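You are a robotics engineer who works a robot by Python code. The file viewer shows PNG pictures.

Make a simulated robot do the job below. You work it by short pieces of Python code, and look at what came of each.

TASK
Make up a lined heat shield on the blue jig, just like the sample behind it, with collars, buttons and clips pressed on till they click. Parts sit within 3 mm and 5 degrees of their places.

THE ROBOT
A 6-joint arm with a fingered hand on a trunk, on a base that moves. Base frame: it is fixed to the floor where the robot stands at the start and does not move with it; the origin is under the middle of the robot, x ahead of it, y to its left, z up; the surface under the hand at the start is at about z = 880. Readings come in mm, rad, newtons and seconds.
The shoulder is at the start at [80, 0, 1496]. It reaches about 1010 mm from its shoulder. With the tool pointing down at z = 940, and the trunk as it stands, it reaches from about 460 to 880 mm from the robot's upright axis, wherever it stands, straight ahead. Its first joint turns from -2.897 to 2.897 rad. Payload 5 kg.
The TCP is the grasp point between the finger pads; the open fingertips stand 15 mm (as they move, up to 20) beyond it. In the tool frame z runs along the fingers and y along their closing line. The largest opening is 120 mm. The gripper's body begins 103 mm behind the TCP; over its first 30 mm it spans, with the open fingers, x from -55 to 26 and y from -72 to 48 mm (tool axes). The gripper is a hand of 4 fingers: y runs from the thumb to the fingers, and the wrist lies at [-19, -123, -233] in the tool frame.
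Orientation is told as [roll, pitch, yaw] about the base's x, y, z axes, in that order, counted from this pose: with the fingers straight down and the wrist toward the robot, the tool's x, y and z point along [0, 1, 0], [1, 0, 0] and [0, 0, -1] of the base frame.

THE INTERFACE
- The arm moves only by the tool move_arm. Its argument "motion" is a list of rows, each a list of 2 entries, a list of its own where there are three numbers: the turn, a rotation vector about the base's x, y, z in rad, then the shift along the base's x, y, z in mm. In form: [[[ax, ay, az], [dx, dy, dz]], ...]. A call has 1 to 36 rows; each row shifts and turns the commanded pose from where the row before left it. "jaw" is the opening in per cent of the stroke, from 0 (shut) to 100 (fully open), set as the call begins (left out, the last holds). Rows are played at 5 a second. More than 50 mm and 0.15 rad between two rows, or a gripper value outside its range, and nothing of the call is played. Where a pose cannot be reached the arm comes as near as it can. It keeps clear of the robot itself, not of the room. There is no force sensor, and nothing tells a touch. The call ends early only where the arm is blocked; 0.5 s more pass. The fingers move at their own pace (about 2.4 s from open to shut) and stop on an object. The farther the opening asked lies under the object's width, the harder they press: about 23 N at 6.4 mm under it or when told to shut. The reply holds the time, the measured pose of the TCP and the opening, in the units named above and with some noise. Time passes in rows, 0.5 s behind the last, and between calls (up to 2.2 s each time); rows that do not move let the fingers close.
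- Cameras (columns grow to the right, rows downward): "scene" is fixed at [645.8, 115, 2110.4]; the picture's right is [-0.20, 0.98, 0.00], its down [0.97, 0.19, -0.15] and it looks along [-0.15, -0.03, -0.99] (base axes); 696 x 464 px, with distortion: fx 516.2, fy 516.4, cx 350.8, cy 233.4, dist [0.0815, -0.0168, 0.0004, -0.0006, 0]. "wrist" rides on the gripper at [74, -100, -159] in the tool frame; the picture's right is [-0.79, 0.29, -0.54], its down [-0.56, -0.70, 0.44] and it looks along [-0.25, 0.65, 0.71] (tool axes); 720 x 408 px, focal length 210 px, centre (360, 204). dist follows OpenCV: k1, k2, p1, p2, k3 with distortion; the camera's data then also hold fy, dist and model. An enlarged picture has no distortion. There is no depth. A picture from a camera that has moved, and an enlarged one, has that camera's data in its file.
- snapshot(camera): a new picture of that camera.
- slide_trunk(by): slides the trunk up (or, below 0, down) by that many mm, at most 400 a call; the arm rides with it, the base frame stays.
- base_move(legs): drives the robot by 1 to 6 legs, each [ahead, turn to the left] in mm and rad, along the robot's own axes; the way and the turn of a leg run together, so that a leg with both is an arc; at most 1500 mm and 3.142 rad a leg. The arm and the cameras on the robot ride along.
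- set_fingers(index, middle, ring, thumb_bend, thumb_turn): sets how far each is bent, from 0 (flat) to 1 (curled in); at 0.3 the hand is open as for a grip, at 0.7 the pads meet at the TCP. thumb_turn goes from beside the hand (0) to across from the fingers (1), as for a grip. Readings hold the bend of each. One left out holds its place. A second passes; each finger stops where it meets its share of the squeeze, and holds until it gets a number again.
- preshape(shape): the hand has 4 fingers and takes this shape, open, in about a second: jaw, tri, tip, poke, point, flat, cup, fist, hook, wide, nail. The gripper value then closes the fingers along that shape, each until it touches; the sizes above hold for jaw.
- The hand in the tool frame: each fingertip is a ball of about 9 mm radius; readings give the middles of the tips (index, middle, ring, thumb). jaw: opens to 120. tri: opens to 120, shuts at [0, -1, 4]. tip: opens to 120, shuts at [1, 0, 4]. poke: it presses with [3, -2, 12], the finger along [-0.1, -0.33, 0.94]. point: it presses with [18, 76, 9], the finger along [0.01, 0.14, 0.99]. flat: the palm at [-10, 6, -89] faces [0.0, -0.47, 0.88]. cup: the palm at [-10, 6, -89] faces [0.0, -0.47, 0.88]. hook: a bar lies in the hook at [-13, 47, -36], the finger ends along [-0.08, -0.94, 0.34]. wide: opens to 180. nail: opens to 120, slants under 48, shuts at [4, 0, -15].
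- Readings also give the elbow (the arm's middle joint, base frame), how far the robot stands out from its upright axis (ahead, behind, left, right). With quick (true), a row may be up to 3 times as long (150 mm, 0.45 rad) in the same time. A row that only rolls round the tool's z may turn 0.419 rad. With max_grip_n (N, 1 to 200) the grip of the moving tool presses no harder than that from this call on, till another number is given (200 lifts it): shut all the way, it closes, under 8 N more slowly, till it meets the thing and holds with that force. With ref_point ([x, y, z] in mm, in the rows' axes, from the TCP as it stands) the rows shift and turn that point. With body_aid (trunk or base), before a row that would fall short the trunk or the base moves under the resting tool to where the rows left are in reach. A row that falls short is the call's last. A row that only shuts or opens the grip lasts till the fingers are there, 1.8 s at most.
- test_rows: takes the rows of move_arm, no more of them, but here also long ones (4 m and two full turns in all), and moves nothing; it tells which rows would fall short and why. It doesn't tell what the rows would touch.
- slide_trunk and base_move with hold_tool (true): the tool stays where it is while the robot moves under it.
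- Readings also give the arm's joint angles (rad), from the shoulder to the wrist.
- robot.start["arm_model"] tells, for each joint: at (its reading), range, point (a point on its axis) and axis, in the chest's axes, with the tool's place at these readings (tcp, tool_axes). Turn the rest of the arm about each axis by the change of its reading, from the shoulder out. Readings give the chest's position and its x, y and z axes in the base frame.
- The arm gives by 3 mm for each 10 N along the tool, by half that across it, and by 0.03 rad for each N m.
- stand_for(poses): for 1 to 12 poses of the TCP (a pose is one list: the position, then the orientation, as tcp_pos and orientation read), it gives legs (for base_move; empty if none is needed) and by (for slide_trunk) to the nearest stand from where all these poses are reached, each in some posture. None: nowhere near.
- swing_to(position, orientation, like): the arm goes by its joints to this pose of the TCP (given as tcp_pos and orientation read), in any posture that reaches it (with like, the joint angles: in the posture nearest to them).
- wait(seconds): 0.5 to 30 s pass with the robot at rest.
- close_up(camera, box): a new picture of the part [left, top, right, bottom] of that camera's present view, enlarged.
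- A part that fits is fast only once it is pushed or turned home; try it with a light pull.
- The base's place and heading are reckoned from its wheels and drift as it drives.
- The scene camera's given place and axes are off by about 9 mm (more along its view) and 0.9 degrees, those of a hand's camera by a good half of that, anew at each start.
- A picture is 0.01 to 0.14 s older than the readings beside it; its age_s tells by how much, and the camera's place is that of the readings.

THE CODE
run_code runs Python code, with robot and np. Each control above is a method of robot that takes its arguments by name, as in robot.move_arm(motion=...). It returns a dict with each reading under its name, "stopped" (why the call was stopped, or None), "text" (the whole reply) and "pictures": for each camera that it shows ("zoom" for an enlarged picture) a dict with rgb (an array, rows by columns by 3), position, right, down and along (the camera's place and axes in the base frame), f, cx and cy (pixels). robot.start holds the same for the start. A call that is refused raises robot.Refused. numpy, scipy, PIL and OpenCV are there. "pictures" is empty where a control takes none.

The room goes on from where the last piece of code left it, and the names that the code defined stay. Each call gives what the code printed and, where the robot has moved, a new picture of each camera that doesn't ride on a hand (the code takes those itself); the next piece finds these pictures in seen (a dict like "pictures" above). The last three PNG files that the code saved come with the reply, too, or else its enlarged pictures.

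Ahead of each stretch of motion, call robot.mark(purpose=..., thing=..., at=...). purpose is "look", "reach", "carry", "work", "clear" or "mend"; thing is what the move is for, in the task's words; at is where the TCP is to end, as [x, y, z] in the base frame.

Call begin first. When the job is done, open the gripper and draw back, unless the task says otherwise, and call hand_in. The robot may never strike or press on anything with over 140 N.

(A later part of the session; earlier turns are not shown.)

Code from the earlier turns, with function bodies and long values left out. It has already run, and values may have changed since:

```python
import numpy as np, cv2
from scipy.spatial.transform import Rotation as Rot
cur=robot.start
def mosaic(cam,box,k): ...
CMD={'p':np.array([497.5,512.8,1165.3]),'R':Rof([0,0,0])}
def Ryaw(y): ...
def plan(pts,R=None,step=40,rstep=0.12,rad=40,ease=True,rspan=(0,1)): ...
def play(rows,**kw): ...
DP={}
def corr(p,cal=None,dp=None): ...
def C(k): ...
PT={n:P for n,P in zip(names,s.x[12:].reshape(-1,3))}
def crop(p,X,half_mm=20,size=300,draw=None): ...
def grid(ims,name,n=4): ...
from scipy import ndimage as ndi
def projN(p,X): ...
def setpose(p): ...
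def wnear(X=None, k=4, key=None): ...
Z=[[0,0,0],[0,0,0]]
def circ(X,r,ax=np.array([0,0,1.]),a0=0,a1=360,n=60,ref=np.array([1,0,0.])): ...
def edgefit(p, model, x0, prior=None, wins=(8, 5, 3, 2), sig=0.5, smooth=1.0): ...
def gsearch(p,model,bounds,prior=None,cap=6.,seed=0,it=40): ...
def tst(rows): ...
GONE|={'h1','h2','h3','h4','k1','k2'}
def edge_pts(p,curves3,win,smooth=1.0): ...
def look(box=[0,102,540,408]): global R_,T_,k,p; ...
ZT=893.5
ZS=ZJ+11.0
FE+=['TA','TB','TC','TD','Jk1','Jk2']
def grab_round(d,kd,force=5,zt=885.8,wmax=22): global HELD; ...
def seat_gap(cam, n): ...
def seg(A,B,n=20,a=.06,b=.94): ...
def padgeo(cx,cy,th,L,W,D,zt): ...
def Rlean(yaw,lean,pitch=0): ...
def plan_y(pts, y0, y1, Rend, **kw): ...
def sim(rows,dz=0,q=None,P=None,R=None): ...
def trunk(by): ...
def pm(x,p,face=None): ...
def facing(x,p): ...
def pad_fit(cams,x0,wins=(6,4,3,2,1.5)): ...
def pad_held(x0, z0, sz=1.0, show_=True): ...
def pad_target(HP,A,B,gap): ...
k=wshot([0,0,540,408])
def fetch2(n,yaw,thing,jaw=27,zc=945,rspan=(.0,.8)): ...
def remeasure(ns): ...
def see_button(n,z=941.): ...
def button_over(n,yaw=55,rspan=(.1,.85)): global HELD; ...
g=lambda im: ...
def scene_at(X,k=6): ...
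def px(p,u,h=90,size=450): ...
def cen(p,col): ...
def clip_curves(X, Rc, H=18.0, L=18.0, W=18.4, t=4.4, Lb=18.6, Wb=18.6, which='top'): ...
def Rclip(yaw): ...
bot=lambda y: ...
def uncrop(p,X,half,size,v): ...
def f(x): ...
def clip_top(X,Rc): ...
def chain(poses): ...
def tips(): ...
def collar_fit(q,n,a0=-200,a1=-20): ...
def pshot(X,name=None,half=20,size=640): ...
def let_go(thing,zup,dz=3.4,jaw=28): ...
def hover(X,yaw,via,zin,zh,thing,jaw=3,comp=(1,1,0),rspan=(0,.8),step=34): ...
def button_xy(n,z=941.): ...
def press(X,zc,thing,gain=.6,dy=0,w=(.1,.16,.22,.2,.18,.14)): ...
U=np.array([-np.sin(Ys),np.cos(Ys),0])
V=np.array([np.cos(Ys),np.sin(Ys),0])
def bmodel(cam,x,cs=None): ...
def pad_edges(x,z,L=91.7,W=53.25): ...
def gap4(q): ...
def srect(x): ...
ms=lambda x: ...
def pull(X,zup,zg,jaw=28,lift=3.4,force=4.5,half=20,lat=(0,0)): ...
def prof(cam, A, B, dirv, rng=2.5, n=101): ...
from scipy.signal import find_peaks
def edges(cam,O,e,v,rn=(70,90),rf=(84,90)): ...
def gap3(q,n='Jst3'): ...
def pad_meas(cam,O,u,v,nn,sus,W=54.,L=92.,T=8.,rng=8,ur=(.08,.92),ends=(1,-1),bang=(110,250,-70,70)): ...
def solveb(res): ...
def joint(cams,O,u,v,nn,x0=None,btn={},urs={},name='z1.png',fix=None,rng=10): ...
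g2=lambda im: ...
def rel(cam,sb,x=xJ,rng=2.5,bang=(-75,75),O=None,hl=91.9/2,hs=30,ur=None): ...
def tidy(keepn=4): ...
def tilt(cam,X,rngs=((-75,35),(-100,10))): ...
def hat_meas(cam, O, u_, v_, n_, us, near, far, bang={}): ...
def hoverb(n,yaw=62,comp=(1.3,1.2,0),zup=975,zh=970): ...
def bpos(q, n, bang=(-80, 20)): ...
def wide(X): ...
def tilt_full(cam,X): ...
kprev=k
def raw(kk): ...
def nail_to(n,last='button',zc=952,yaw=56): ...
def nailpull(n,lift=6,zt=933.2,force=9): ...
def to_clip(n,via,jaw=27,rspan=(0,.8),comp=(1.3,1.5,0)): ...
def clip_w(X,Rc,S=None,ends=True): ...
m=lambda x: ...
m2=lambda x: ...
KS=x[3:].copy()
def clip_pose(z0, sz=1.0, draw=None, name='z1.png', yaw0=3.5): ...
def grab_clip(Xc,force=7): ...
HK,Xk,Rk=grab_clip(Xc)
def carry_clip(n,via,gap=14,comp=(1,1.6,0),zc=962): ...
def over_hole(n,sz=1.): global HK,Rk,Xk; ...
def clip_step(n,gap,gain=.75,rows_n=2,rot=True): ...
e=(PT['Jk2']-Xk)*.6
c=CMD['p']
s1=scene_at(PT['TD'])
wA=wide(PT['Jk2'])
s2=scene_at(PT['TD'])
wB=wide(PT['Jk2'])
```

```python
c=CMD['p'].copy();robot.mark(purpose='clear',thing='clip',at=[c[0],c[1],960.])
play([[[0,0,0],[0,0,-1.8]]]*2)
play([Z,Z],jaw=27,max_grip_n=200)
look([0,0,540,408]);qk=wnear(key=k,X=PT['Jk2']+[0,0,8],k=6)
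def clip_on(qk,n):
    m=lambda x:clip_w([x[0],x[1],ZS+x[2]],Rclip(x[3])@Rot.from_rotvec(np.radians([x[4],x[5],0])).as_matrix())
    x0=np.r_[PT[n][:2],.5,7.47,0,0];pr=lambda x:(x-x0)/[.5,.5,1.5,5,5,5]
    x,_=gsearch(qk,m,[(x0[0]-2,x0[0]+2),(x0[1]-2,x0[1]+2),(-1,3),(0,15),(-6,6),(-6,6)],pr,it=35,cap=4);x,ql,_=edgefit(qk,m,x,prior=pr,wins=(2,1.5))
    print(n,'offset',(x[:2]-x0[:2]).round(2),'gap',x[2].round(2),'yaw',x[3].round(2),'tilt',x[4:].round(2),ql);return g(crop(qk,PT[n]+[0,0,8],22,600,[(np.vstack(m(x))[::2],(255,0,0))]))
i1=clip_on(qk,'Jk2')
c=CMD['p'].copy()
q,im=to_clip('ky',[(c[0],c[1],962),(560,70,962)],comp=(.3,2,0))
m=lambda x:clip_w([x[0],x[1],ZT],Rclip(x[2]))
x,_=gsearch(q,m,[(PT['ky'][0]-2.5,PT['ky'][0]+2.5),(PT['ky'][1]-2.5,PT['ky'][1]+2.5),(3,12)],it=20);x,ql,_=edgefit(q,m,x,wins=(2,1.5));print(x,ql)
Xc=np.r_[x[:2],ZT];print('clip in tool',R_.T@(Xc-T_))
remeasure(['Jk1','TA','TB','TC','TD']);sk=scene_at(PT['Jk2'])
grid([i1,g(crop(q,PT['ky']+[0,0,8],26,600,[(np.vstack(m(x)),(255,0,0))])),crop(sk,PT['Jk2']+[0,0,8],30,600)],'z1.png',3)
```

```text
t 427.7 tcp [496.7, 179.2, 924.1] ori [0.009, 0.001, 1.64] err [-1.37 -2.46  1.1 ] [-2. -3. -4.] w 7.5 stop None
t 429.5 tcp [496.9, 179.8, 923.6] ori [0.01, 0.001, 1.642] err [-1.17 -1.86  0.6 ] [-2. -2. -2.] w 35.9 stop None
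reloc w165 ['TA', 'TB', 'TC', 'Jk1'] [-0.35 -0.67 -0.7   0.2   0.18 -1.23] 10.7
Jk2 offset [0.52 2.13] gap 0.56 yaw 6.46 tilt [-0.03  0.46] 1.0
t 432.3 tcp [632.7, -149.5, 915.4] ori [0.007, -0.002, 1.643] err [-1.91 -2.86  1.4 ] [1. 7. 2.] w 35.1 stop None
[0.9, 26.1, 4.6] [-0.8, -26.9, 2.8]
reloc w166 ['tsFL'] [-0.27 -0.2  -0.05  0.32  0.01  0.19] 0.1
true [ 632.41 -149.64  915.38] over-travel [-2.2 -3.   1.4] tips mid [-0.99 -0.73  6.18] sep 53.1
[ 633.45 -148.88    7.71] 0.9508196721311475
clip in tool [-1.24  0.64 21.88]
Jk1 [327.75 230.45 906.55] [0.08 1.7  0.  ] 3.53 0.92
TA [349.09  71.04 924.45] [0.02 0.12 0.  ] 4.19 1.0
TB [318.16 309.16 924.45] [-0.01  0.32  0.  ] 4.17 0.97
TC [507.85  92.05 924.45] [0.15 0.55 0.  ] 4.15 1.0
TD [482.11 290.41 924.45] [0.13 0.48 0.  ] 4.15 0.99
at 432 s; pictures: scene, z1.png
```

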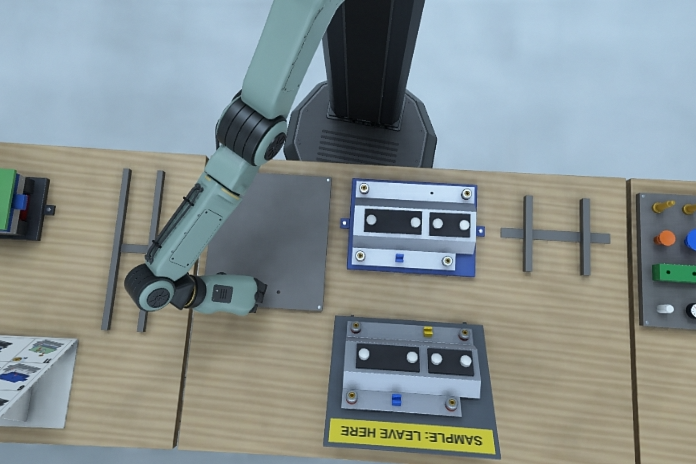

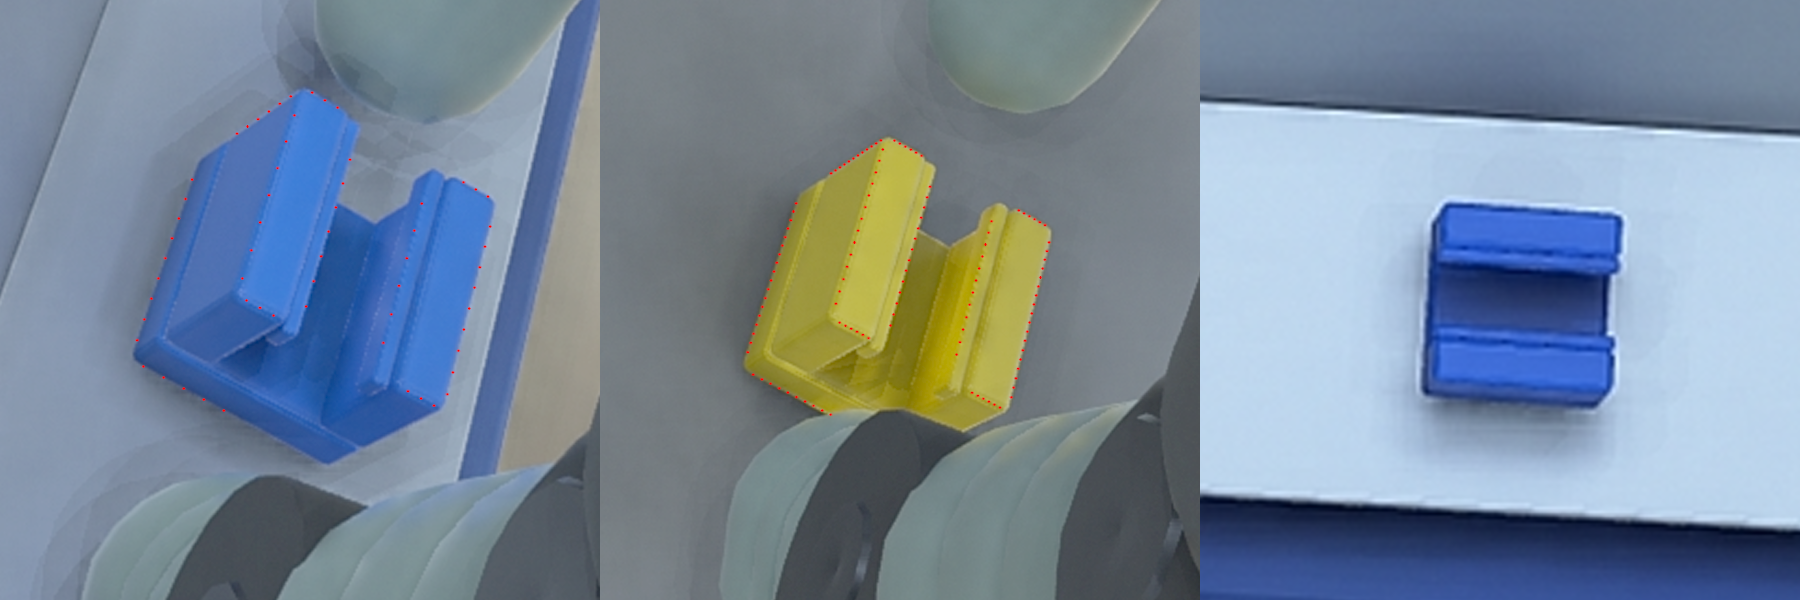

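```python
ims=[]
for n in 'ABCD':
    sc_=scene_at(PT['T'+n]);ims.append(crop(sc_,PT['T'+n]-[0,0,10],28,420))
for n in 'ABCD':
    ims.append(g(crop(C(kprev) if False else C(k),PT['T'+n]-[0,0,12],28,420)))
grid(ims,'z1.png',4)
print(FE if len(str(FE))<1500 else list(FE))
print({n:(PT['T'+n][:2]-PT['pin'+n][:2]).round(2) for n in 'ABCD'})
```

```text
['h1', 'h2', 'h4', 'k1', 'k2', 'scrR', 'scrL', 'tsNR', 'tsFR', 'sl3', 'sl2', 'c2', 'c4', 'sl1', 'sl4', 'c1', 'c3', 'tsNL', 'tsFL', 'h3', 'TA', 'TB', 'TC', 'TD', 'Jk1', 'Jk2']
{'A': array([-0.06,  0.02]), 'B': array([-0.17,  0.22]), 'C': array([-0.01,  0.36]), 'D': array([0.  , 0.44])}
at 432 s; pictures: z1.png
```

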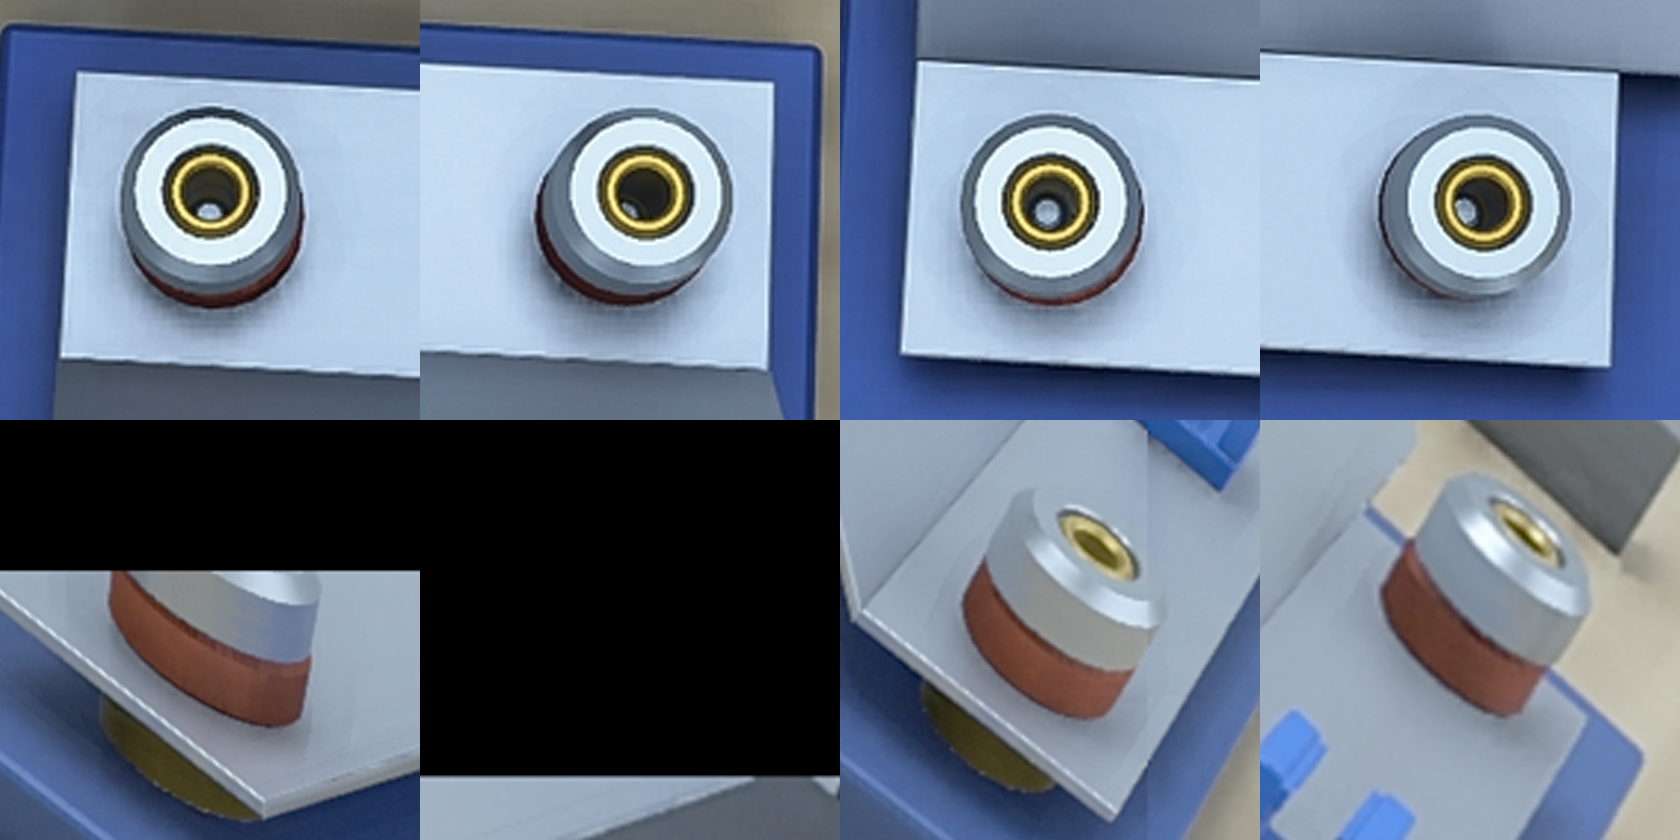

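```python
def grab_clip(Xc,force=7,zt=910.3):
    e=R_@(R_.T@(Xc-T_)-[1.0,-.9,0]);e[2]=0;e*=.8;dz=zt-T_[2]
    play([[[0,0,0],[e[0]*.7,e[1]*.7,dz*.5]],[[0,0,0],[e[0]*.3,e[1]*.3,dz*.5]]])
    play([Z,Z,Z,Z],jaw=0,max_grip_n=force)
    if cur['width']>17: play([Z,Z],jaw=0,max_grip_n=force)
    print(cur['fingertips'][0],cur['fingertips'][3]);look([0,0,540,408]);tidy();print(T_)
    return clip_pose(T_[2]-ZT,sz=.7)
GONE.add('Jk2')
HK,Xk,Rk=grab_clip(Xc)
yk=np.degrees(np.arctan2(Rk[1,0],Rk[0,0]))-90
R=Ryaw(94);c=CMD['p'];P=PT['Jk1']+[0,0,31]
print(tst(chain([((c[0],c[1],985),R),((480,150,990),R),((P[0]+8,P[1],988),R),(P,R),(P-[0,0,24],R)])))
```

```text
t 433.0 tcp [635.6, -147.2, 909.3] ori [0.003, 0.001, 1.643] err [-0.58 -1.95  0.38] [-1.  3.  2.] w 35.1 stop None
t 435.4 tcp [635.5, -147.3, 909.5] ori [0.003, 0.001, 1.643] err [-0.68 -2.05  0.58] [-1.  3.  2.] w 11.5 stop None
[2.4, 13.9, 4.7] [-0.2, -15.9, 3.8]
reloc w167 ['tsFL'] [-0.59 -0.49  0.16  0.29  0.73  0.22] 0.2
[ 634.77 -147.73  909.65]
clip in tool [ 1.34 -0.69 15.61 -1.13  0.83  3.48] mid [ 1.1  -1.    4.25] q 0.9 | bottom [ 633.43 -148.53  894.04] axis [ -1.7   1.3 100. ] yaw 7.63
would fall short: row 2, 3 (row 2: joint 5 at its end (1 is at the shoulder); short by 285.0 mm and 0.0 rad; a
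at 435 s; pictures: scene, z1.png
```

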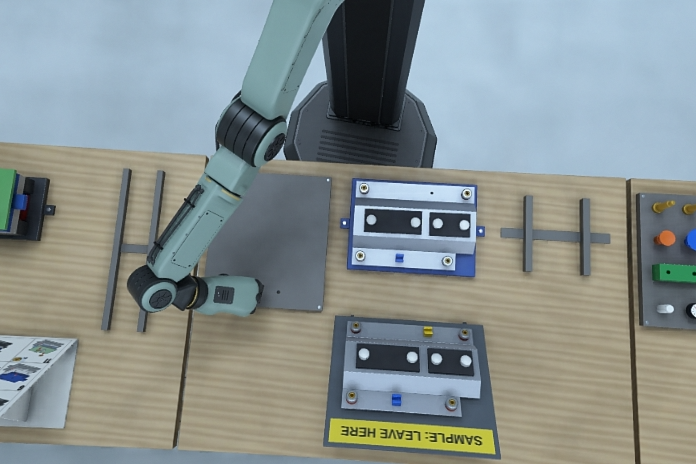

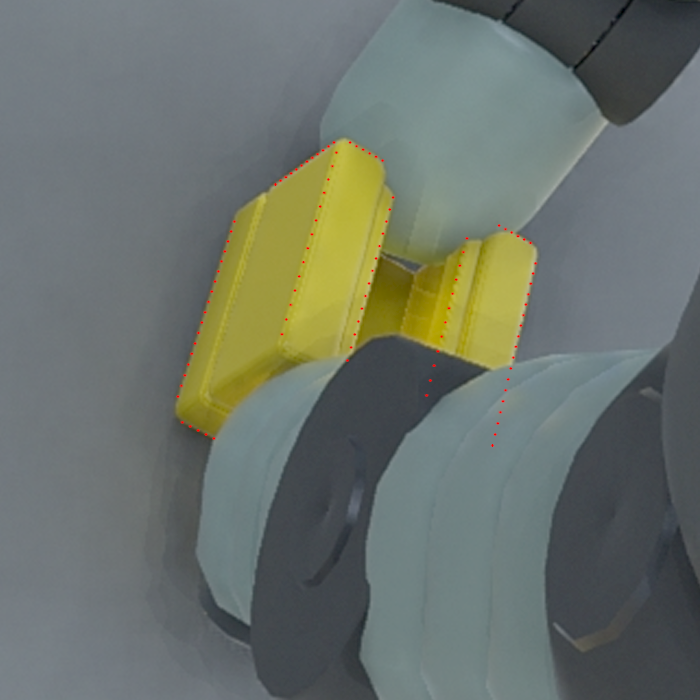

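```python
Rf=Ryaw(94+7.47-yk);P=PT['Jk1']+[0,0,12]-Rf@HK[:3]+[1.2,1.6,0];c=CMD['p'].copy()
def yrows(zc,ymid,via):
    rows=[[[0,0,0],[0,0,d]] for d in(3,6,8,10)]
    sv=CMD['p'].copy();CMD['p']=sv+[0,0,27]
    rr=plan([(c[0],c[1],955)]+via+[(P[0]+6,P[1]-6,zc),P],Rf,rad=25,step=36);CMD['p']=sv
    n=len(rr);L=np.r_[0,np.cumsum([np.linalg.norm(r[1]) for r in rr])];s_=L/L[-1]
    prof_=np.interp(s_,[0,.05,.4,.75,.97,1],[0,0,1,1,0,0])*np.radians(ymid-94)
    for r,dy in zip(rr,np.diff(prof_)):r[0][2]+=float(dy)
    return rows+rr
for zc in(975,):
    for ym in(94,88,84,78):
        rows=yrows(zc,ym,[(480,110,zc),(385,172,zc)]);print(zc,ym,len(rows),tst(rows+[[[0,0,0],[0,0,-22]]])[:150])
```

```text
975 94 22 would fall short: row 11 (row 11: joint 5 at its end (1 is at the shoulder); short by 34.0 mm and 0.0 rad; ano
975 88 22 OK
975 84 22 OK
975 78 22 OK
at 435 s; pictures: scene
```

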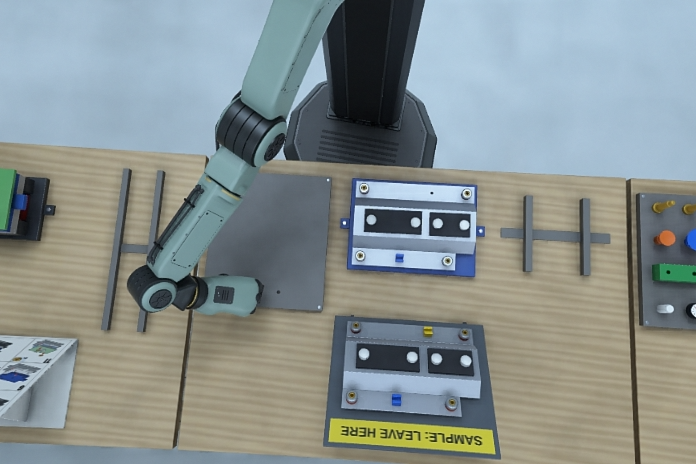

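```python
rows=yrows(975,86,[(480,110,975),(385,172,975)]);assert tst(rows)=='OK'
robot.mark(purpose='carry',thing='clip',at=[P[0],P[1],922.])
play(rows);print(cur['fingertips'][0],cur['fingertips'][3]);GONE.add('Jk1');over_hole('Jk1')
```

```text
t 440.2 tcp [328.7, 230.6, 933.0] ori [0.004, 0.002, 1.638] err [-1.54 -2.23 -1.16] [-2.  4.  0.] w 11.4 stop None
[2.1, 12.7, 3.5] [0.4, -13.9, 2.9]
reloc w168 ['TD'] [ 0.5  -0.28  0.58  0.49 -0.07  0.58] 0.2
true [329.15 230.44 933.64] [-1.09 -2.39 -0.52]
clip in tool [-0.18  1.34 14.77 -6.64 -3.11  1.44] mid [ 1.25 -0.6   3.2 ] q 0.67 | bottom [329.18 231.76 918.87] axis [-10.7  -6.1  99.2] yaw 5.49
move by [ -1.43  -1.31 -12.32]
at 440 s; pictures: scene, z1.png
```

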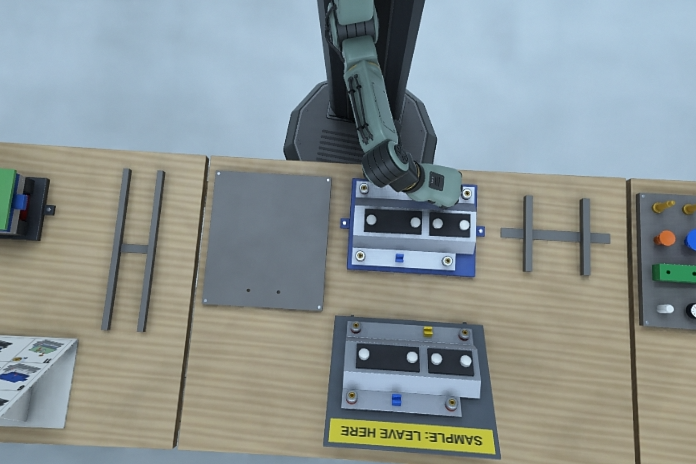

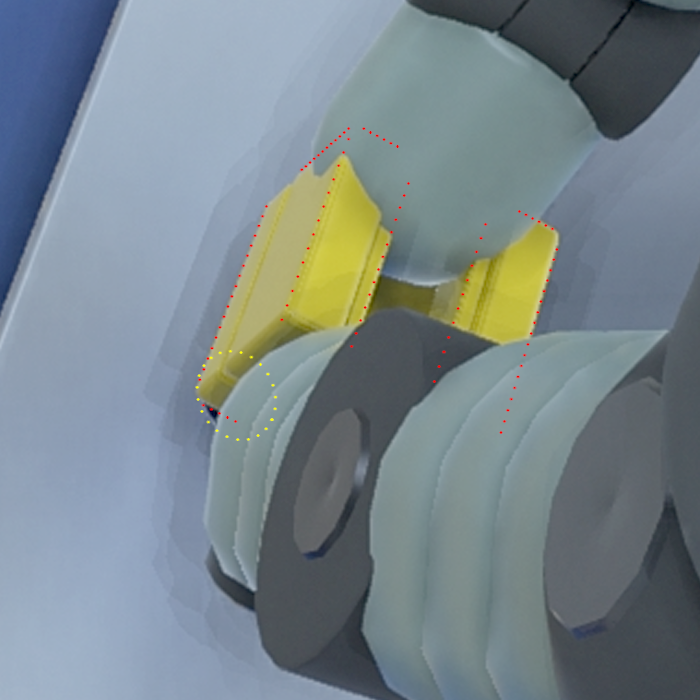

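```python
def clip_v(X,Rc):
    H,Lw,Ww,Bb,lv,lw,wi=KS
    P=lambda u,v,w:np.array(X)+Rc@np.array([u,v,w],float);L=lambda a,b,n=14:np.linspace(P(*a),P(*b),n)
    return [L((-7.5,Bb,.3),(7.5,Bb,.3),20),L((0,-Ww,H),(6.5,-Ww,H),14),L((-7.5,Ww,H),(5,Ww,H),16),L((-3,lv,lw),(2,lv,lw),10),
       L((Bb,Bb,1),(Bb,Bb,3),5),L((Lw,Ww,4.8),(Lw,Ww,7.5),6),L((-Lw,Ww,5),(-Lw,Ww,H-1.2),12),L((-Lw,Ww-.8,H),(-Lw,wi+1.5,H),5),L((-Bb,8.3,.3),(-Bb,6.8,.3),4)]
def clip_pose2(x0,n,sz=1.2,half=18):
    q=wnear(key=k,X=T_-[0,0,9],k=6);t,R=T_,R_;Rb=np.array([[0,1,0],[1,0,0],[0,0,-1.]])
    def geo(x):return t+R@x[:3],R@Rb@Rot.from_rotvec(np.radians(x[3:6])).as_matrix()
    m=lambda x:clip_v(*geo(x));ft=np.array(cur['fingertips']);mid=(ft[0]+ft[3])/2
    def pr(x):
        X,Rc=geo(x);G=R.T@(X+Rc[:,2]*11-t)
        return np.array([(G[0]-mid[0])/.7,(G[1]-mid[1]-1)/1.5,(x[2]-x0[2])/sz,x[3]/10,x[4]/8,(x[5]-3.5)/5])*2
    out=[]
    for sd in(0,1):
        x,s_=gsearch(q,m,[(mid[0]-4,mid[0]+4),(mid[1]-3,mid[1]+4),(x0[2]-2.5,x0[2]+2.5),(-16,16),(-12,12),(-4,10)],lambda x:pr(x)/2,it=50,cap=4,seed=sd)
        x,ql,E=edgefit(q,m,x,prior=pr,wins=(2,1.5));X,Rc=geo(x);out.append((ql,x,X,Rc))
        print('clip in tool',x.round(2),'mid',mid,'q',round(ql,2),'| bottom',X.round(2),'axis',(Rc[:,2]*100).round(1),'yaw',round(np.degrees(np.arctan2(Rc[1,0],Rc[0,0]))-90,2))
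    ql,x,X,Rc=max(out,key=lambda o:o[0])
    grid([g(crop(q,t-[0,0,10],half,760,[(np.vstack(m(x)),(255,0,0)),(circ(PT[n],3.5,n=24),(0,255,0))])),g(crop(q,t-[0,0,10],half,760))],'z1.png',2);return x,X,Rc
HK,Xk,Rk=clip_pose2([0,0,15.3],'Jk1');print(PT['Jk1']-Xk)
```

```text
clip in tool [-0.08  0.5  14.47 -6.82  3.35 -1.03] mid [ 1.25 -0.6   3.2 ] q 1.0 | bottom [329.14 230.92 919.17] axis [-11.8   5.3  99.2] yaw 2.66
clip in tool [-0.08  0.51 14.47 -6.8   3.34 -1.03] mid [ 1.25 -0.6   3.2 ] q 0.99 | bottom [329.14 230.93 919.16] axis [-11.8   5.3  99.2] yaw 2.67
[ -1.39  -0.47 -12.62]
at 440 s; pictures: z1.png
```

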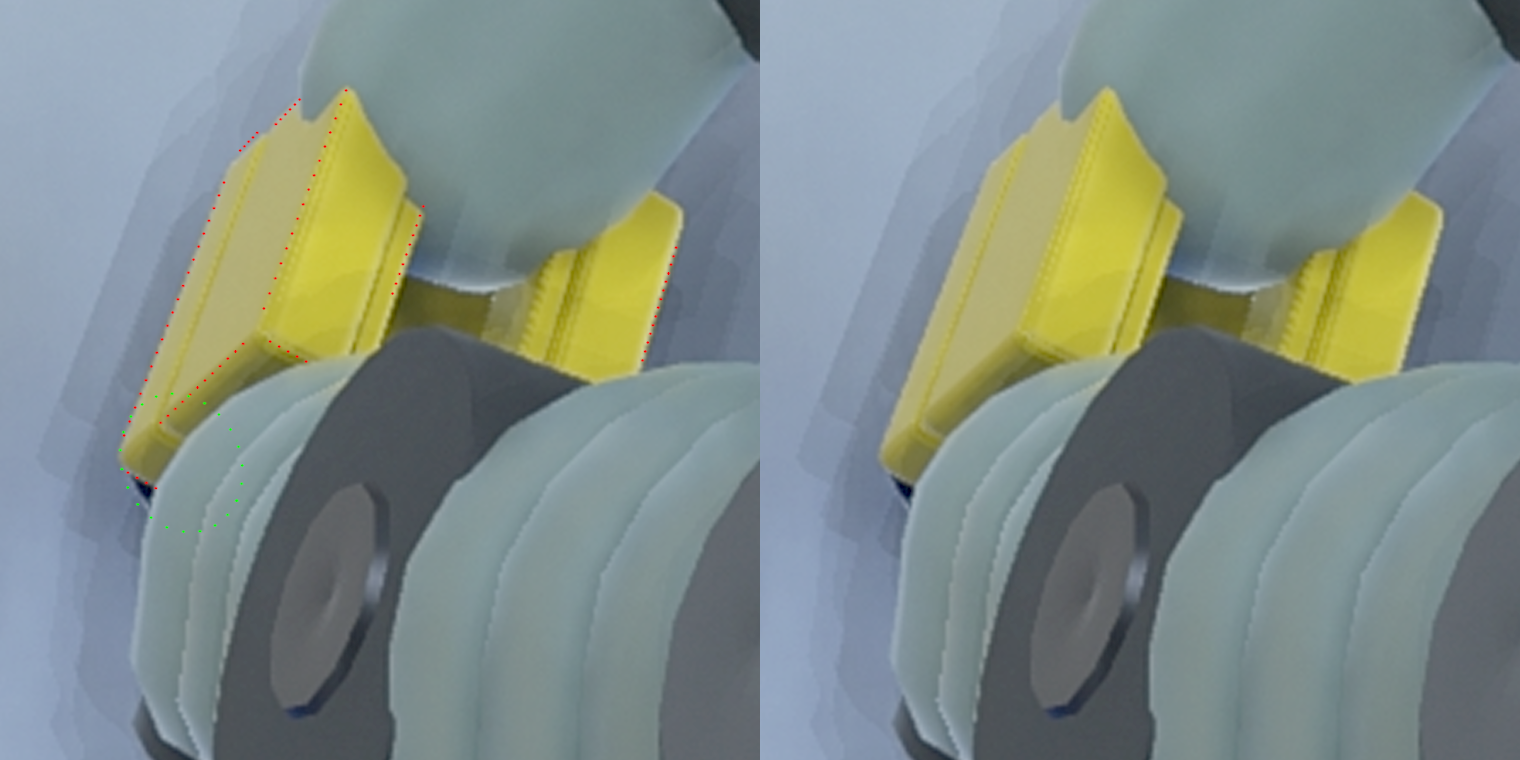

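```python
q=wnear(key=k,X=T_-[0,0,9],k=6);Rb=np.array([[0,1,0],[1,0,0],[0,0,-1.]])
def geo(x):return T_+R_@x[:3],R_@Rb@Rot.from_rotvec(np.radians(x[3:6])).as_matrix()
def clip_v2(X,Rc):
    H,Lw,Ww,Bb,lv,lw,wi=KS
    P=lambda u,v,w:np.array(X)+Rc@np.array([u,v,w],float);L=lambda a,b,n=14:np.linspace(P(*a),P(*b),n)
    return [L((-7.5,Bb,.3),(7.5,Bb,.3),20),L((-1,-Ww,H),(7.5,-Ww,H),16),L((-3,lv,lw),(3,lv,lw),10),L((Lw,-Ww+.8,H),(Lw,-Ww+1.8,H),4),
       L((Bb,Bb,1),(Bb,Bb,3),5),L((Lw,Ww,4.8),(Lw,Ww,7.5),6),L((-Lw,Ww-.8,H),(-Lw,wi+1.5,H),5),L((-Bb,8.3,.3),(-Bb,6.8,.3),4),L((-7.5,Ww,H),(5,Ww,H),16),L((-Lw,Ww,5),(-Lw,Ww,H-1.2),12)]
ims=[]
for yw in(-2,0,2,3.5,5):
    x0=HK.copy();x0[5]=yw;x0[4]=3.3-(yw+1)*.9
    pr=lambda x:np.array([(x[5]-yw)/.02,(x[2]-14.8)/1.5])
    x,ql,E=edgefit(q,lambda x:clip_v2(*geo(x)),x0,prior=pr,wins=(4,3,2,1.5))
    D=edge_pts(q,clip_v2(*geo(x)),1.5);r=((np.vstack([projN(q,c_) for c_ in clip_v2(*geo(x))])-D[0])*D[1]).sum(1)[D[2]]
    print(yw,x.round(2),round(ql,2),'mean|r|',np.abs(r).mean().round(3),geo(x)[0].round(2))
    ims.append(g(crop(q,T_-[0,0,9],15,500,[(np.vstack(clip_v2(*geo(x))),(255,0,0))])))
grid([ims[0],ims[2],ims[3]],'z1.png',3)
```

```text
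-2 [-0.06  0.02 14.47 -6.71  4.48 -1.99] 0.95 mean|r| 0.554 [329.15 230.44 919.17]
0 [-0.05  0.55 14.36 -6.88  2.25 -0.01] 0.86 mean|r| 0.542 [329.1  230.97 919.28]
2 [ 0.05  0.75 14.1  -6.88 -2.56  2.  ] 0.8 mean|r| 0.394 [328.99 231.16 919.54]
3.5 [-0.    0.96 14.09 -6.98 -4.86  3.5 ] 0.87 mean|r| 0.526 [329.03 231.38 919.55]
5 [ -0.2    2.23  14.85  -6.66 -13.43   5.  ] 0.71 mean|r| 0.605 [329.13 232.65 918.79]
at 440 s; pictures: z1.png
```

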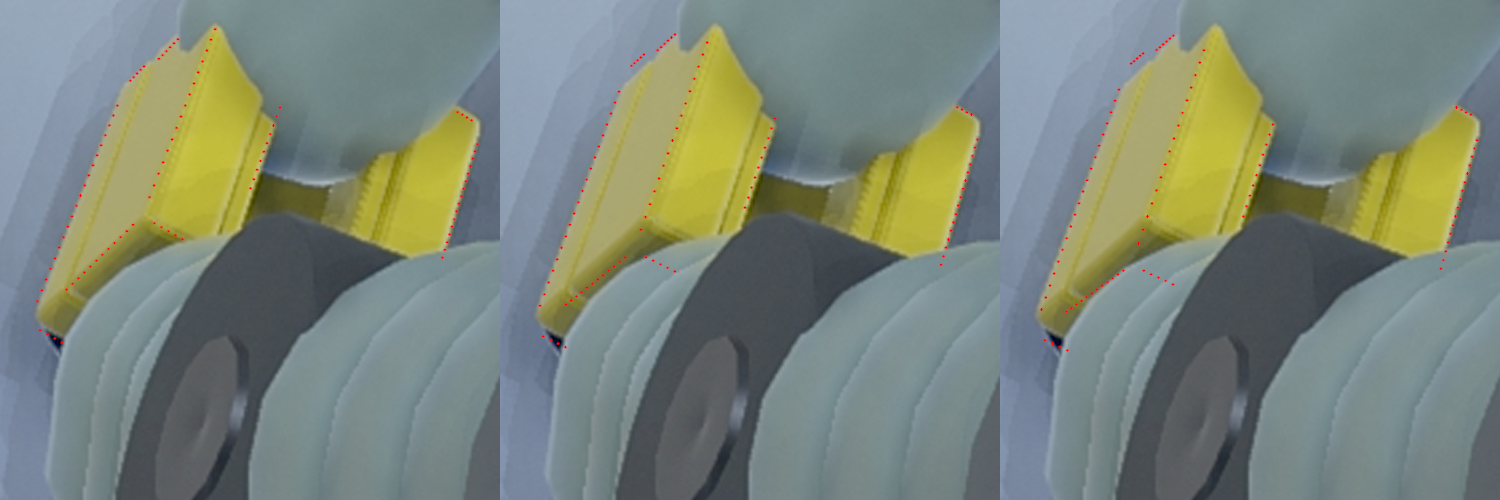

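```python
def clip_step(n,gap,gain=.75,rows_n=3,frac=.9):
    yaw=np.degrees(np.arctan2(Rk[1,0],Rk[0,0]))-90
    rv=Rot.from_matrix(Rclip(7.47)@Rk.T).as_rotvec()*frac
    if np.linalg.norm(rv)<.012:rv*=0
    dR=Rot.from_rotvec(rv).as_matrix();S=Xk-Rk[:,2]*7
    Sn=np.r_[S[:2]+gain*(PT[n][:2]-S[:2]),PT[n][2]+gap-7];d=Sn+dR@(T_-S)-T_
    return [[(rv/rows_n).tolist(),(d/rows_n).tolist()]]*rows_n
rows=clip_step('Jk1',11,gain=.85);print(np.sum(np.array(rows),0));t=tst(rows+[[[0,0,0],[0,0,-14]]]);print(t);assert t=='OK'
play(rows);print(cur['fingertips'][0],cur['fingertips'][3]);look([0,0,540,408]);tidy();print(T_,T_-CMD['p'])
HK,Xk,Rk=clip_pose2(HK,'Jk1',sz=.8);print(PT['Jk1']-Xk)
```

```text
[[ 0.04  0.11  0.07]
 [ 0.48 -0.99 -1.74]]
OK
t 441.1 tcp [331.1, 229.1, 931.7] ori [0.102, -0.054, 1.709] err [ 0.39 -2.74 -0.72] [-0. -2.  1.] w 11.4 stop None
[2.1, 12.7, 3.5] [0.4, -13.9, 2.9]
reloc w169 ['TD'] [-0.45 -0.08  0.95 -0.1   0.42  0.32] 0.1
[330.54 229.01 932.63] [-0.17 -2.83  0.2 ]
clip in tool [-0.11  0.73 14.41 -7.1   3.01 -0.5 ] mid [ 1.25 -0.6   3.2 ] q 0.93 | bottom [328.98 230.31 918.34] axis [ -2.1  -0.4 100. ] yaw 7.56
clip in tool [-0.13  0.78 14.46 -7.1   2.96 -0.5 ] mid [ 1.25 -0.6   3.2 ] q 0.98 | bottom [328.99 230.37 918.29] axis [ -2.1  -0.5 100. ] yaw 7.55
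[ -1.24   0.09 -11.74]
at 441 s; pictures: scene, z1.png
```

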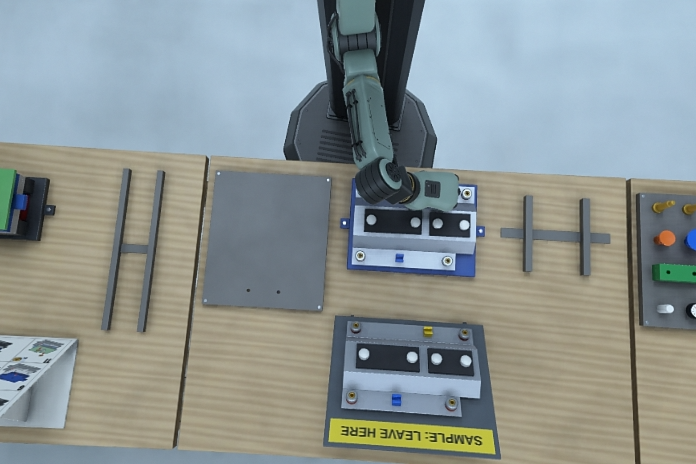

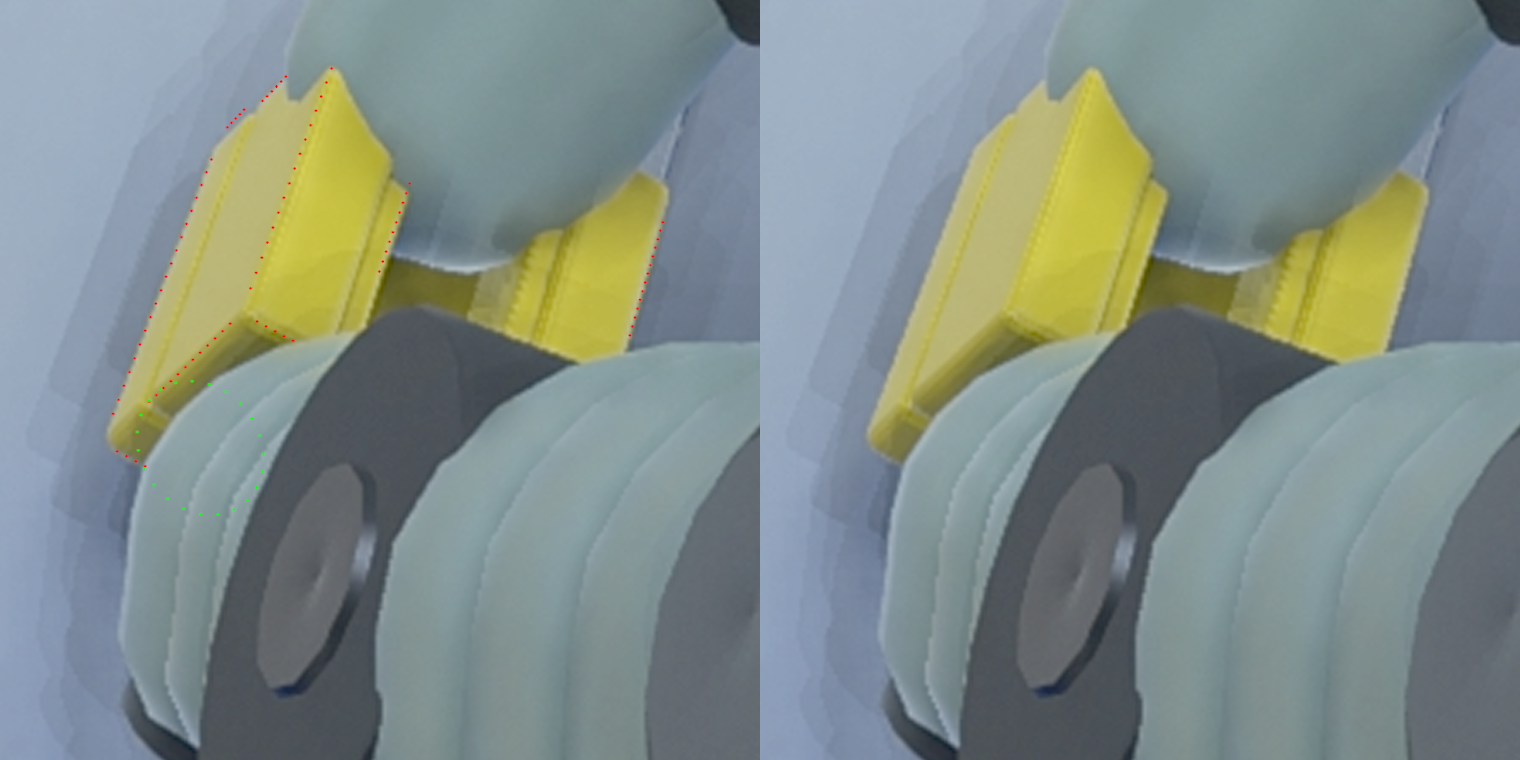

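```python
sk=scene_at(PT['TA']+U*40);wN=corr(setpose(mosaic('wrist',[240,200,360,268],6)),dp=DP.get(k))
def edge_v(cam,u0,u1,v,z=ZS,rng=5):
    O=np.r_[PT['Jk1'][:2],z];t,b=prof(cam,O+U*u0+V*v,O+U*u1+V*v,V,rng,201);gd=ndi.gaussian_filter1d(b,2,order=1)/.05
    pk,_=find_peaks(np.abs(gd),height=15);return [(float(round(v+t[i],2)),int(gd[i])) for i in pk]
print('scene',edge_v(sk,-135,-105,-18));print('wrist',edge_v(wN,-10,20,-18))
print('w168',edge_v(C('w168'),-10,20,-18))
grid([g(crop(wN,PT['Jk1']-V*10,30,600)),g(crop(C(k),PT['TB']-[0,0,8],40,600,[(circ(PT['TB'],4.1,n=20),(255,0,0))]))],'z1.png',2)
```

```text
scene []
wrist [(-20.55, 211), (-20.0, 114), (-19.7, -41)]
w168 [(-20.9, -17), (-20.35, 172), (-19.7, 118), (-19.3, -55)]
at 441 s; pictures: z1.png
```

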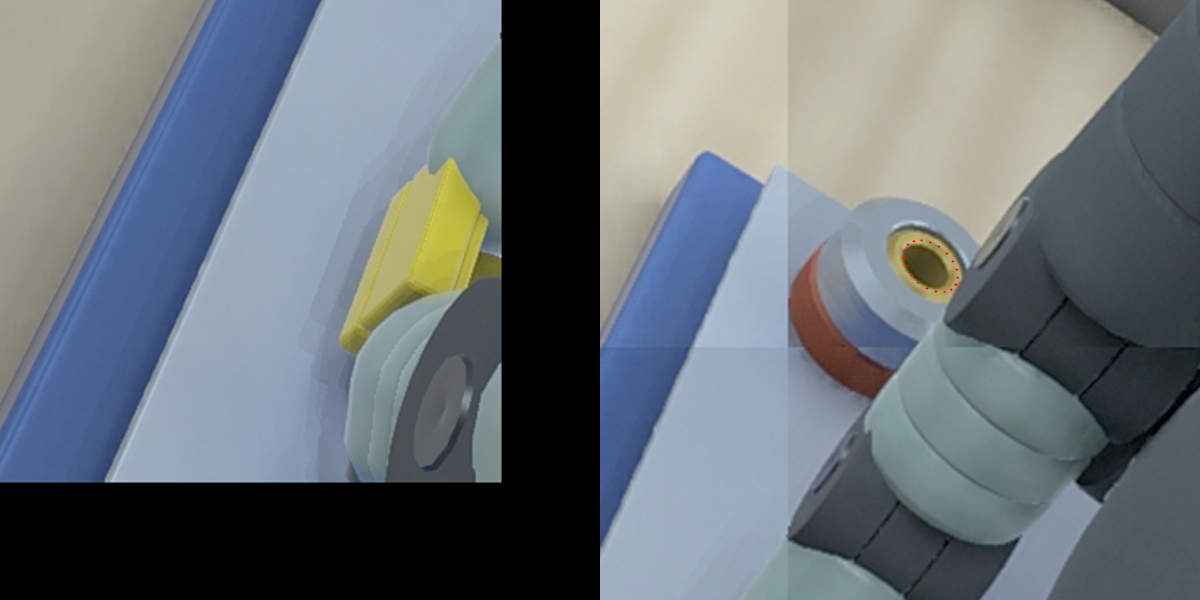

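```python
play([[[0,0,0],[-.8,0.1,-.8]],[[0,0,0],[-.3,0,-1.4]],[[0,0,0],[0,0,-2.]],[[0,0,0],[0,0,-2.3]],[[0,0,0],[0,0,-2.]]])
print(cur['fingertips'][0],cur['fingertips'][3]);look([0,0,540,408]);tidy();print(T_,T_-CMD['p'])
HK,Xk,Rk=clip_pose2(HK,'Jk1',sz=.8);print(PT['Jk1']-Xk)
```

```text
t 442.3 tcp [330.1, 231.2, 928.4] ori [0.102, -0.055, 1.71] err [ 0.49 -0.74  4.48] [ 1. -1.  2.] w 11.9 stop None
[2.1, 12.7, 3.5] [0.8, -13.8, 2.6]
reloc w170 ['TD'] [-0.85 -0.1   0.23 -0.17  0.76  0.6 ] 0.2
[329.07 231.1  928.57] [-0.55 -0.84  4.65]
clip in tool [-0.2   0.37 13.81 -7.52  6.39 -0.71] mid [ 1.45 -0.55  3.05] q 1.0 | bottom [327.7  232.05 914.86] axis [-3.6  5.3 99.8] yaw 7.53
clip in tool [-0.2   0.4  13.83 -7.51  6.36 -0.64] mid [ 1.45 -0.55  3.05] q 0.99 | bottom [327.7  232.08 914.84] axis [-3.6  5.2 99.8] yaw 7.61
[ 0.04 -1.59 -8.31]
at 442 s; pictures: scene, z1.png
```

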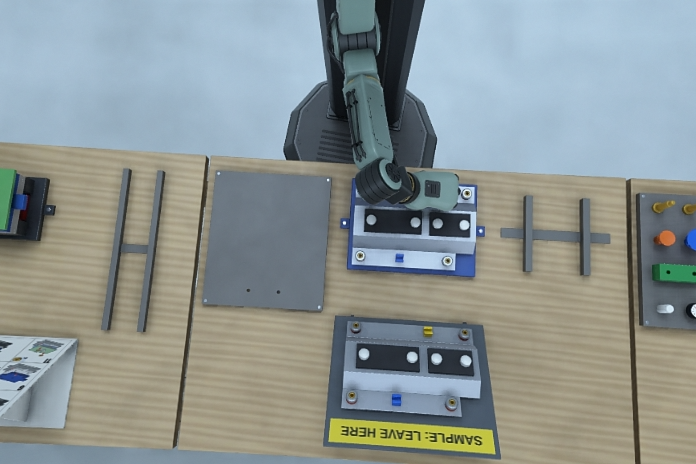

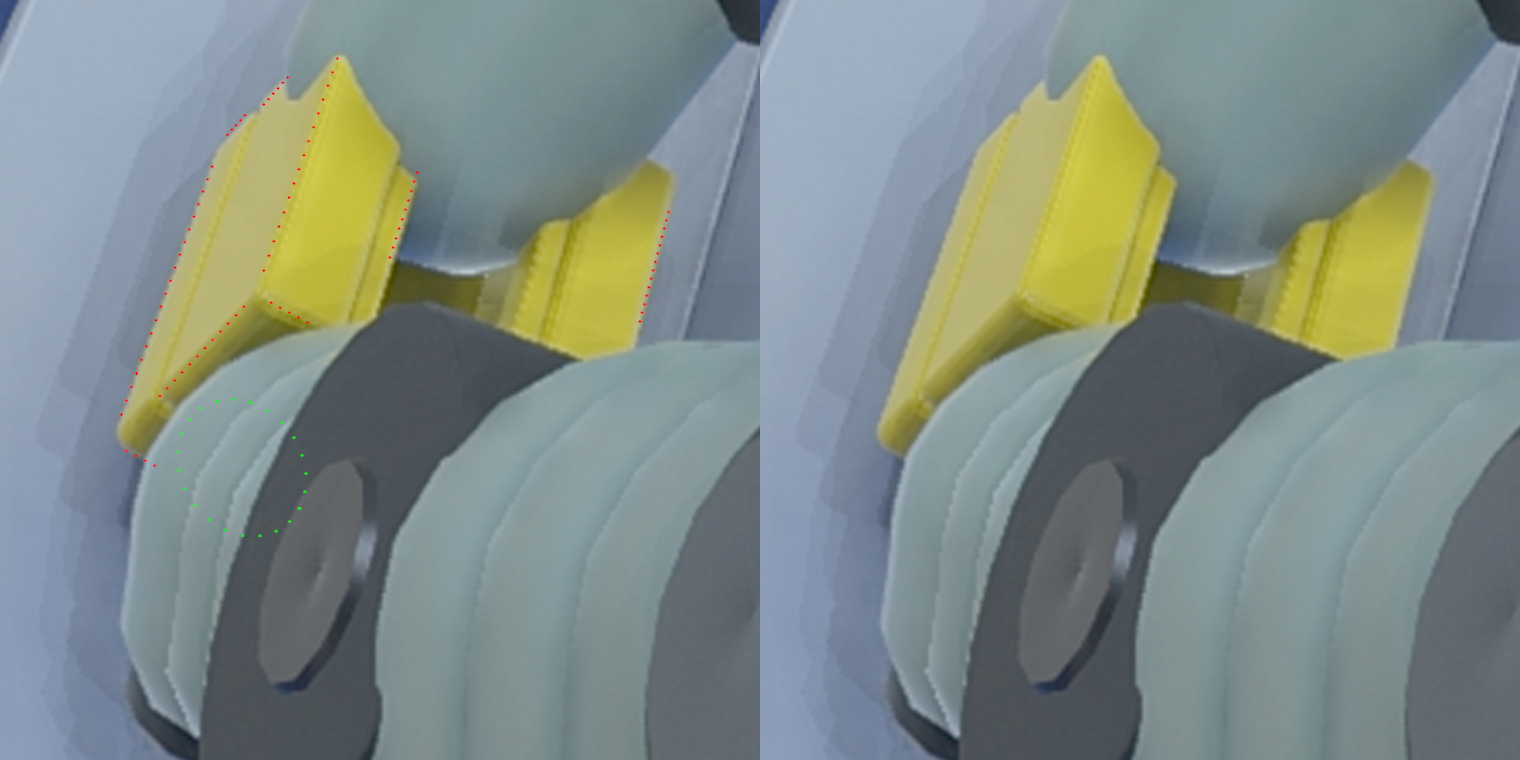

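```python
robot.mark(purpose='mend',thing='clip',at=[329.,229.5,922.])
S=Xk-Rk[:,2]*8.3;rv=np.cross(Rk[:,2],[0,0,1.])*.6;dR=Rot.from_rotvec(rv).as_matrix()
d=np.r_[(PT['Jk1']-S)[:2],0]+(dR@(T_-S)-(T_-S));print(S,d,rv)
rows=[[[0,0,0],[0,0,3.]],[(rv*.5).tolist(),[d[0]*.5,d[1]*.5,2.8]],[(rv*.5).tolist(),[d[0]*.5,d[1]*.5,-.4]]]
t=tst(rows+[[[0,0,0],[0,0,-12]]]);assert t=='OK',t
play(rows);look([0,0,540,408]);tidy();print(T_,T_-CMD['p'])
HK,Xk,Rk=clip_pose2(HK,'Jk1',sz=.8);print(PT['Jk1']-(Xk-Rk[:,2]*8.3))
```

```text
[328.   231.61 906.58] [ 0.22 -1.85 -0.05] [ 0.03  0.02 -0.  ]
t 443.2 tcp [329.0, 226.5, 930.2] ori [0.122, -0.086, 1.705] err [-0.83 -3.59  0.88] [-3.  1. -1.] w 11.5 stop None
reloc w171 ['TD'] [-0.25  0.81  0.45  0.48  0.56  1.34] 0.4
[328.5  227.43 930.68] [-1.33 -2.66  1.36]
clip in tool [-0.08  0.3  13.98 -7.88  4.16 -0.2 ] mid [ 1.15 -0.55  3.45] q 0.98 | bottom [326.69 228.7  916.88] axis [ -1.3  -1.6 100. ] yaw 7.79
clip in tool [-0.13  0.46 14.09 -7.85  3.91 -0.26] mid [ 1.15 -0.55  3.45] q 0.98 | bottom [326.7  228.86 916.78] axis [ -1.2  -2.  100. ] yaw 7.71
[ 0.95  1.62 -2.03]
at 443 s; pictures: scene, z1.png
```

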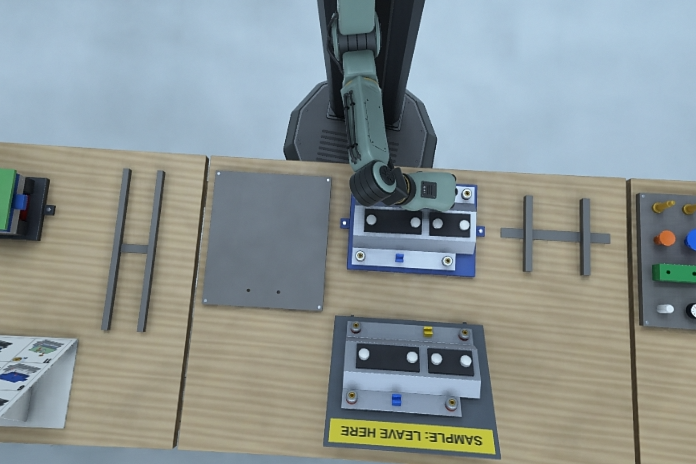

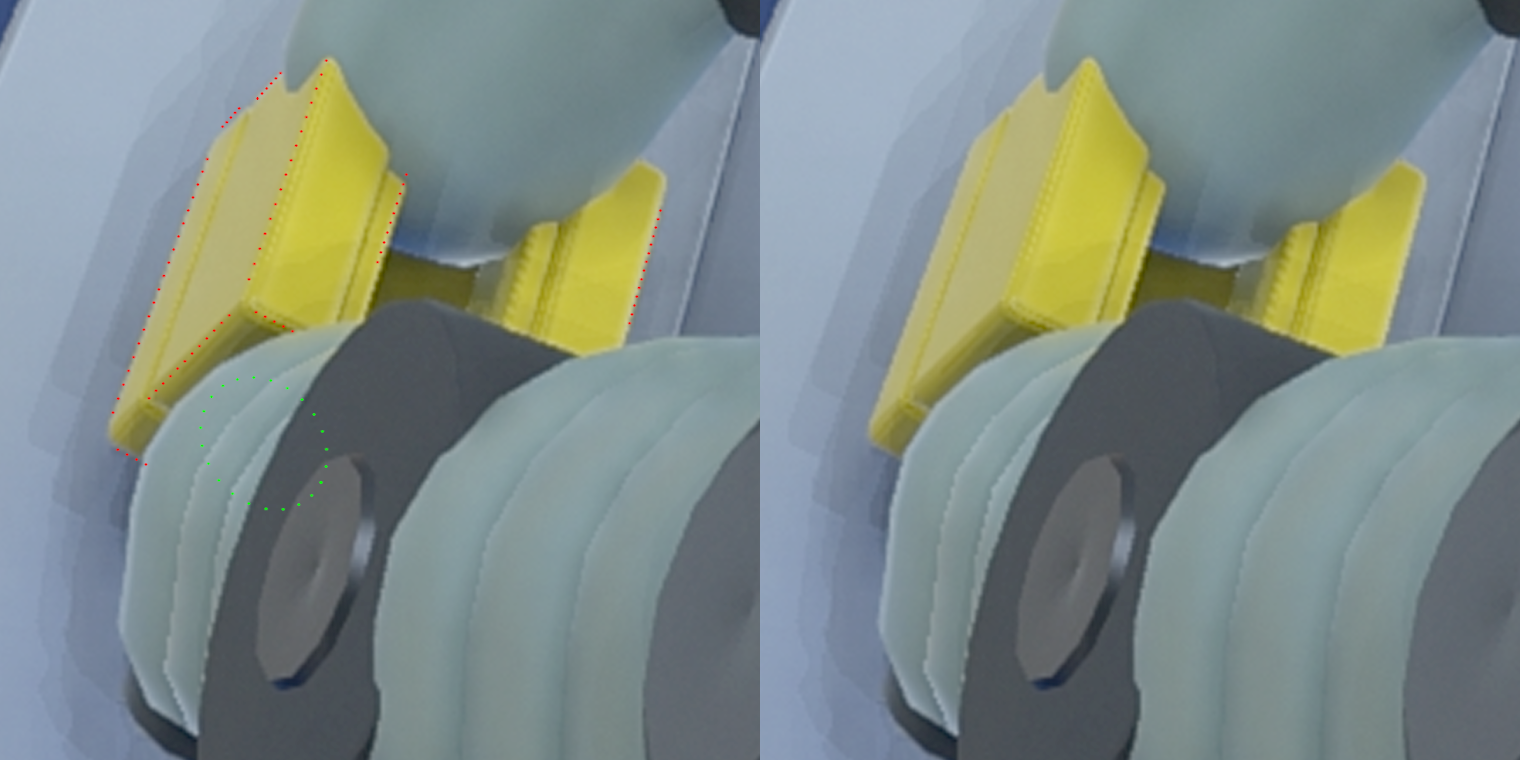

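```python
play([[[0,0,0],[.4,.2,-1.]],[[0,0,0],[0,0,-.9]]]);look([0,0,540,408]);tidy();print(T_,T_-CMD['p'])
HK,Xk,Rk=clip_pose2(HK,'Jk1',sz=.8);print(PT['Jk1']-(Xk-Rk[:,2]*8.3))
```

```text
t 443.8 tcp [330.2, 227.9, 928.9] ori [0.122, -0.086, 1.705] err [-0.03 -2.39  1.48] [-3.  1. -1.] w 11.5 stop None
reloc w172 ['TD'] [-1.21 -0.03 -0.13  0.08  0.5   0.67] 0.2
[328.83 227.9  928.76] [-1.4  -2.39  1.33]
clip in tool [-0.15  0.5  14.18 -7.82  3.98 -0.2 ] mid [ 1.15 -0.55  3.45] q 0.96 | bottom [327.03 229.39 914.76] axis [ -1.2  -1.8 100. ] yaw 7.74
clip in tool [-0.16  0.51 14.19 -7.82  4.   -0.23] mid [ 1.15 -0.55  3.45] q 0.97 | bottom [327.04 229.4  914.75] axis [ -1.2  -1.8 100. ] yaw 7.71
[0.61 0.91 0.1 ]
at 444 s; pictures: scene, z1.png
```

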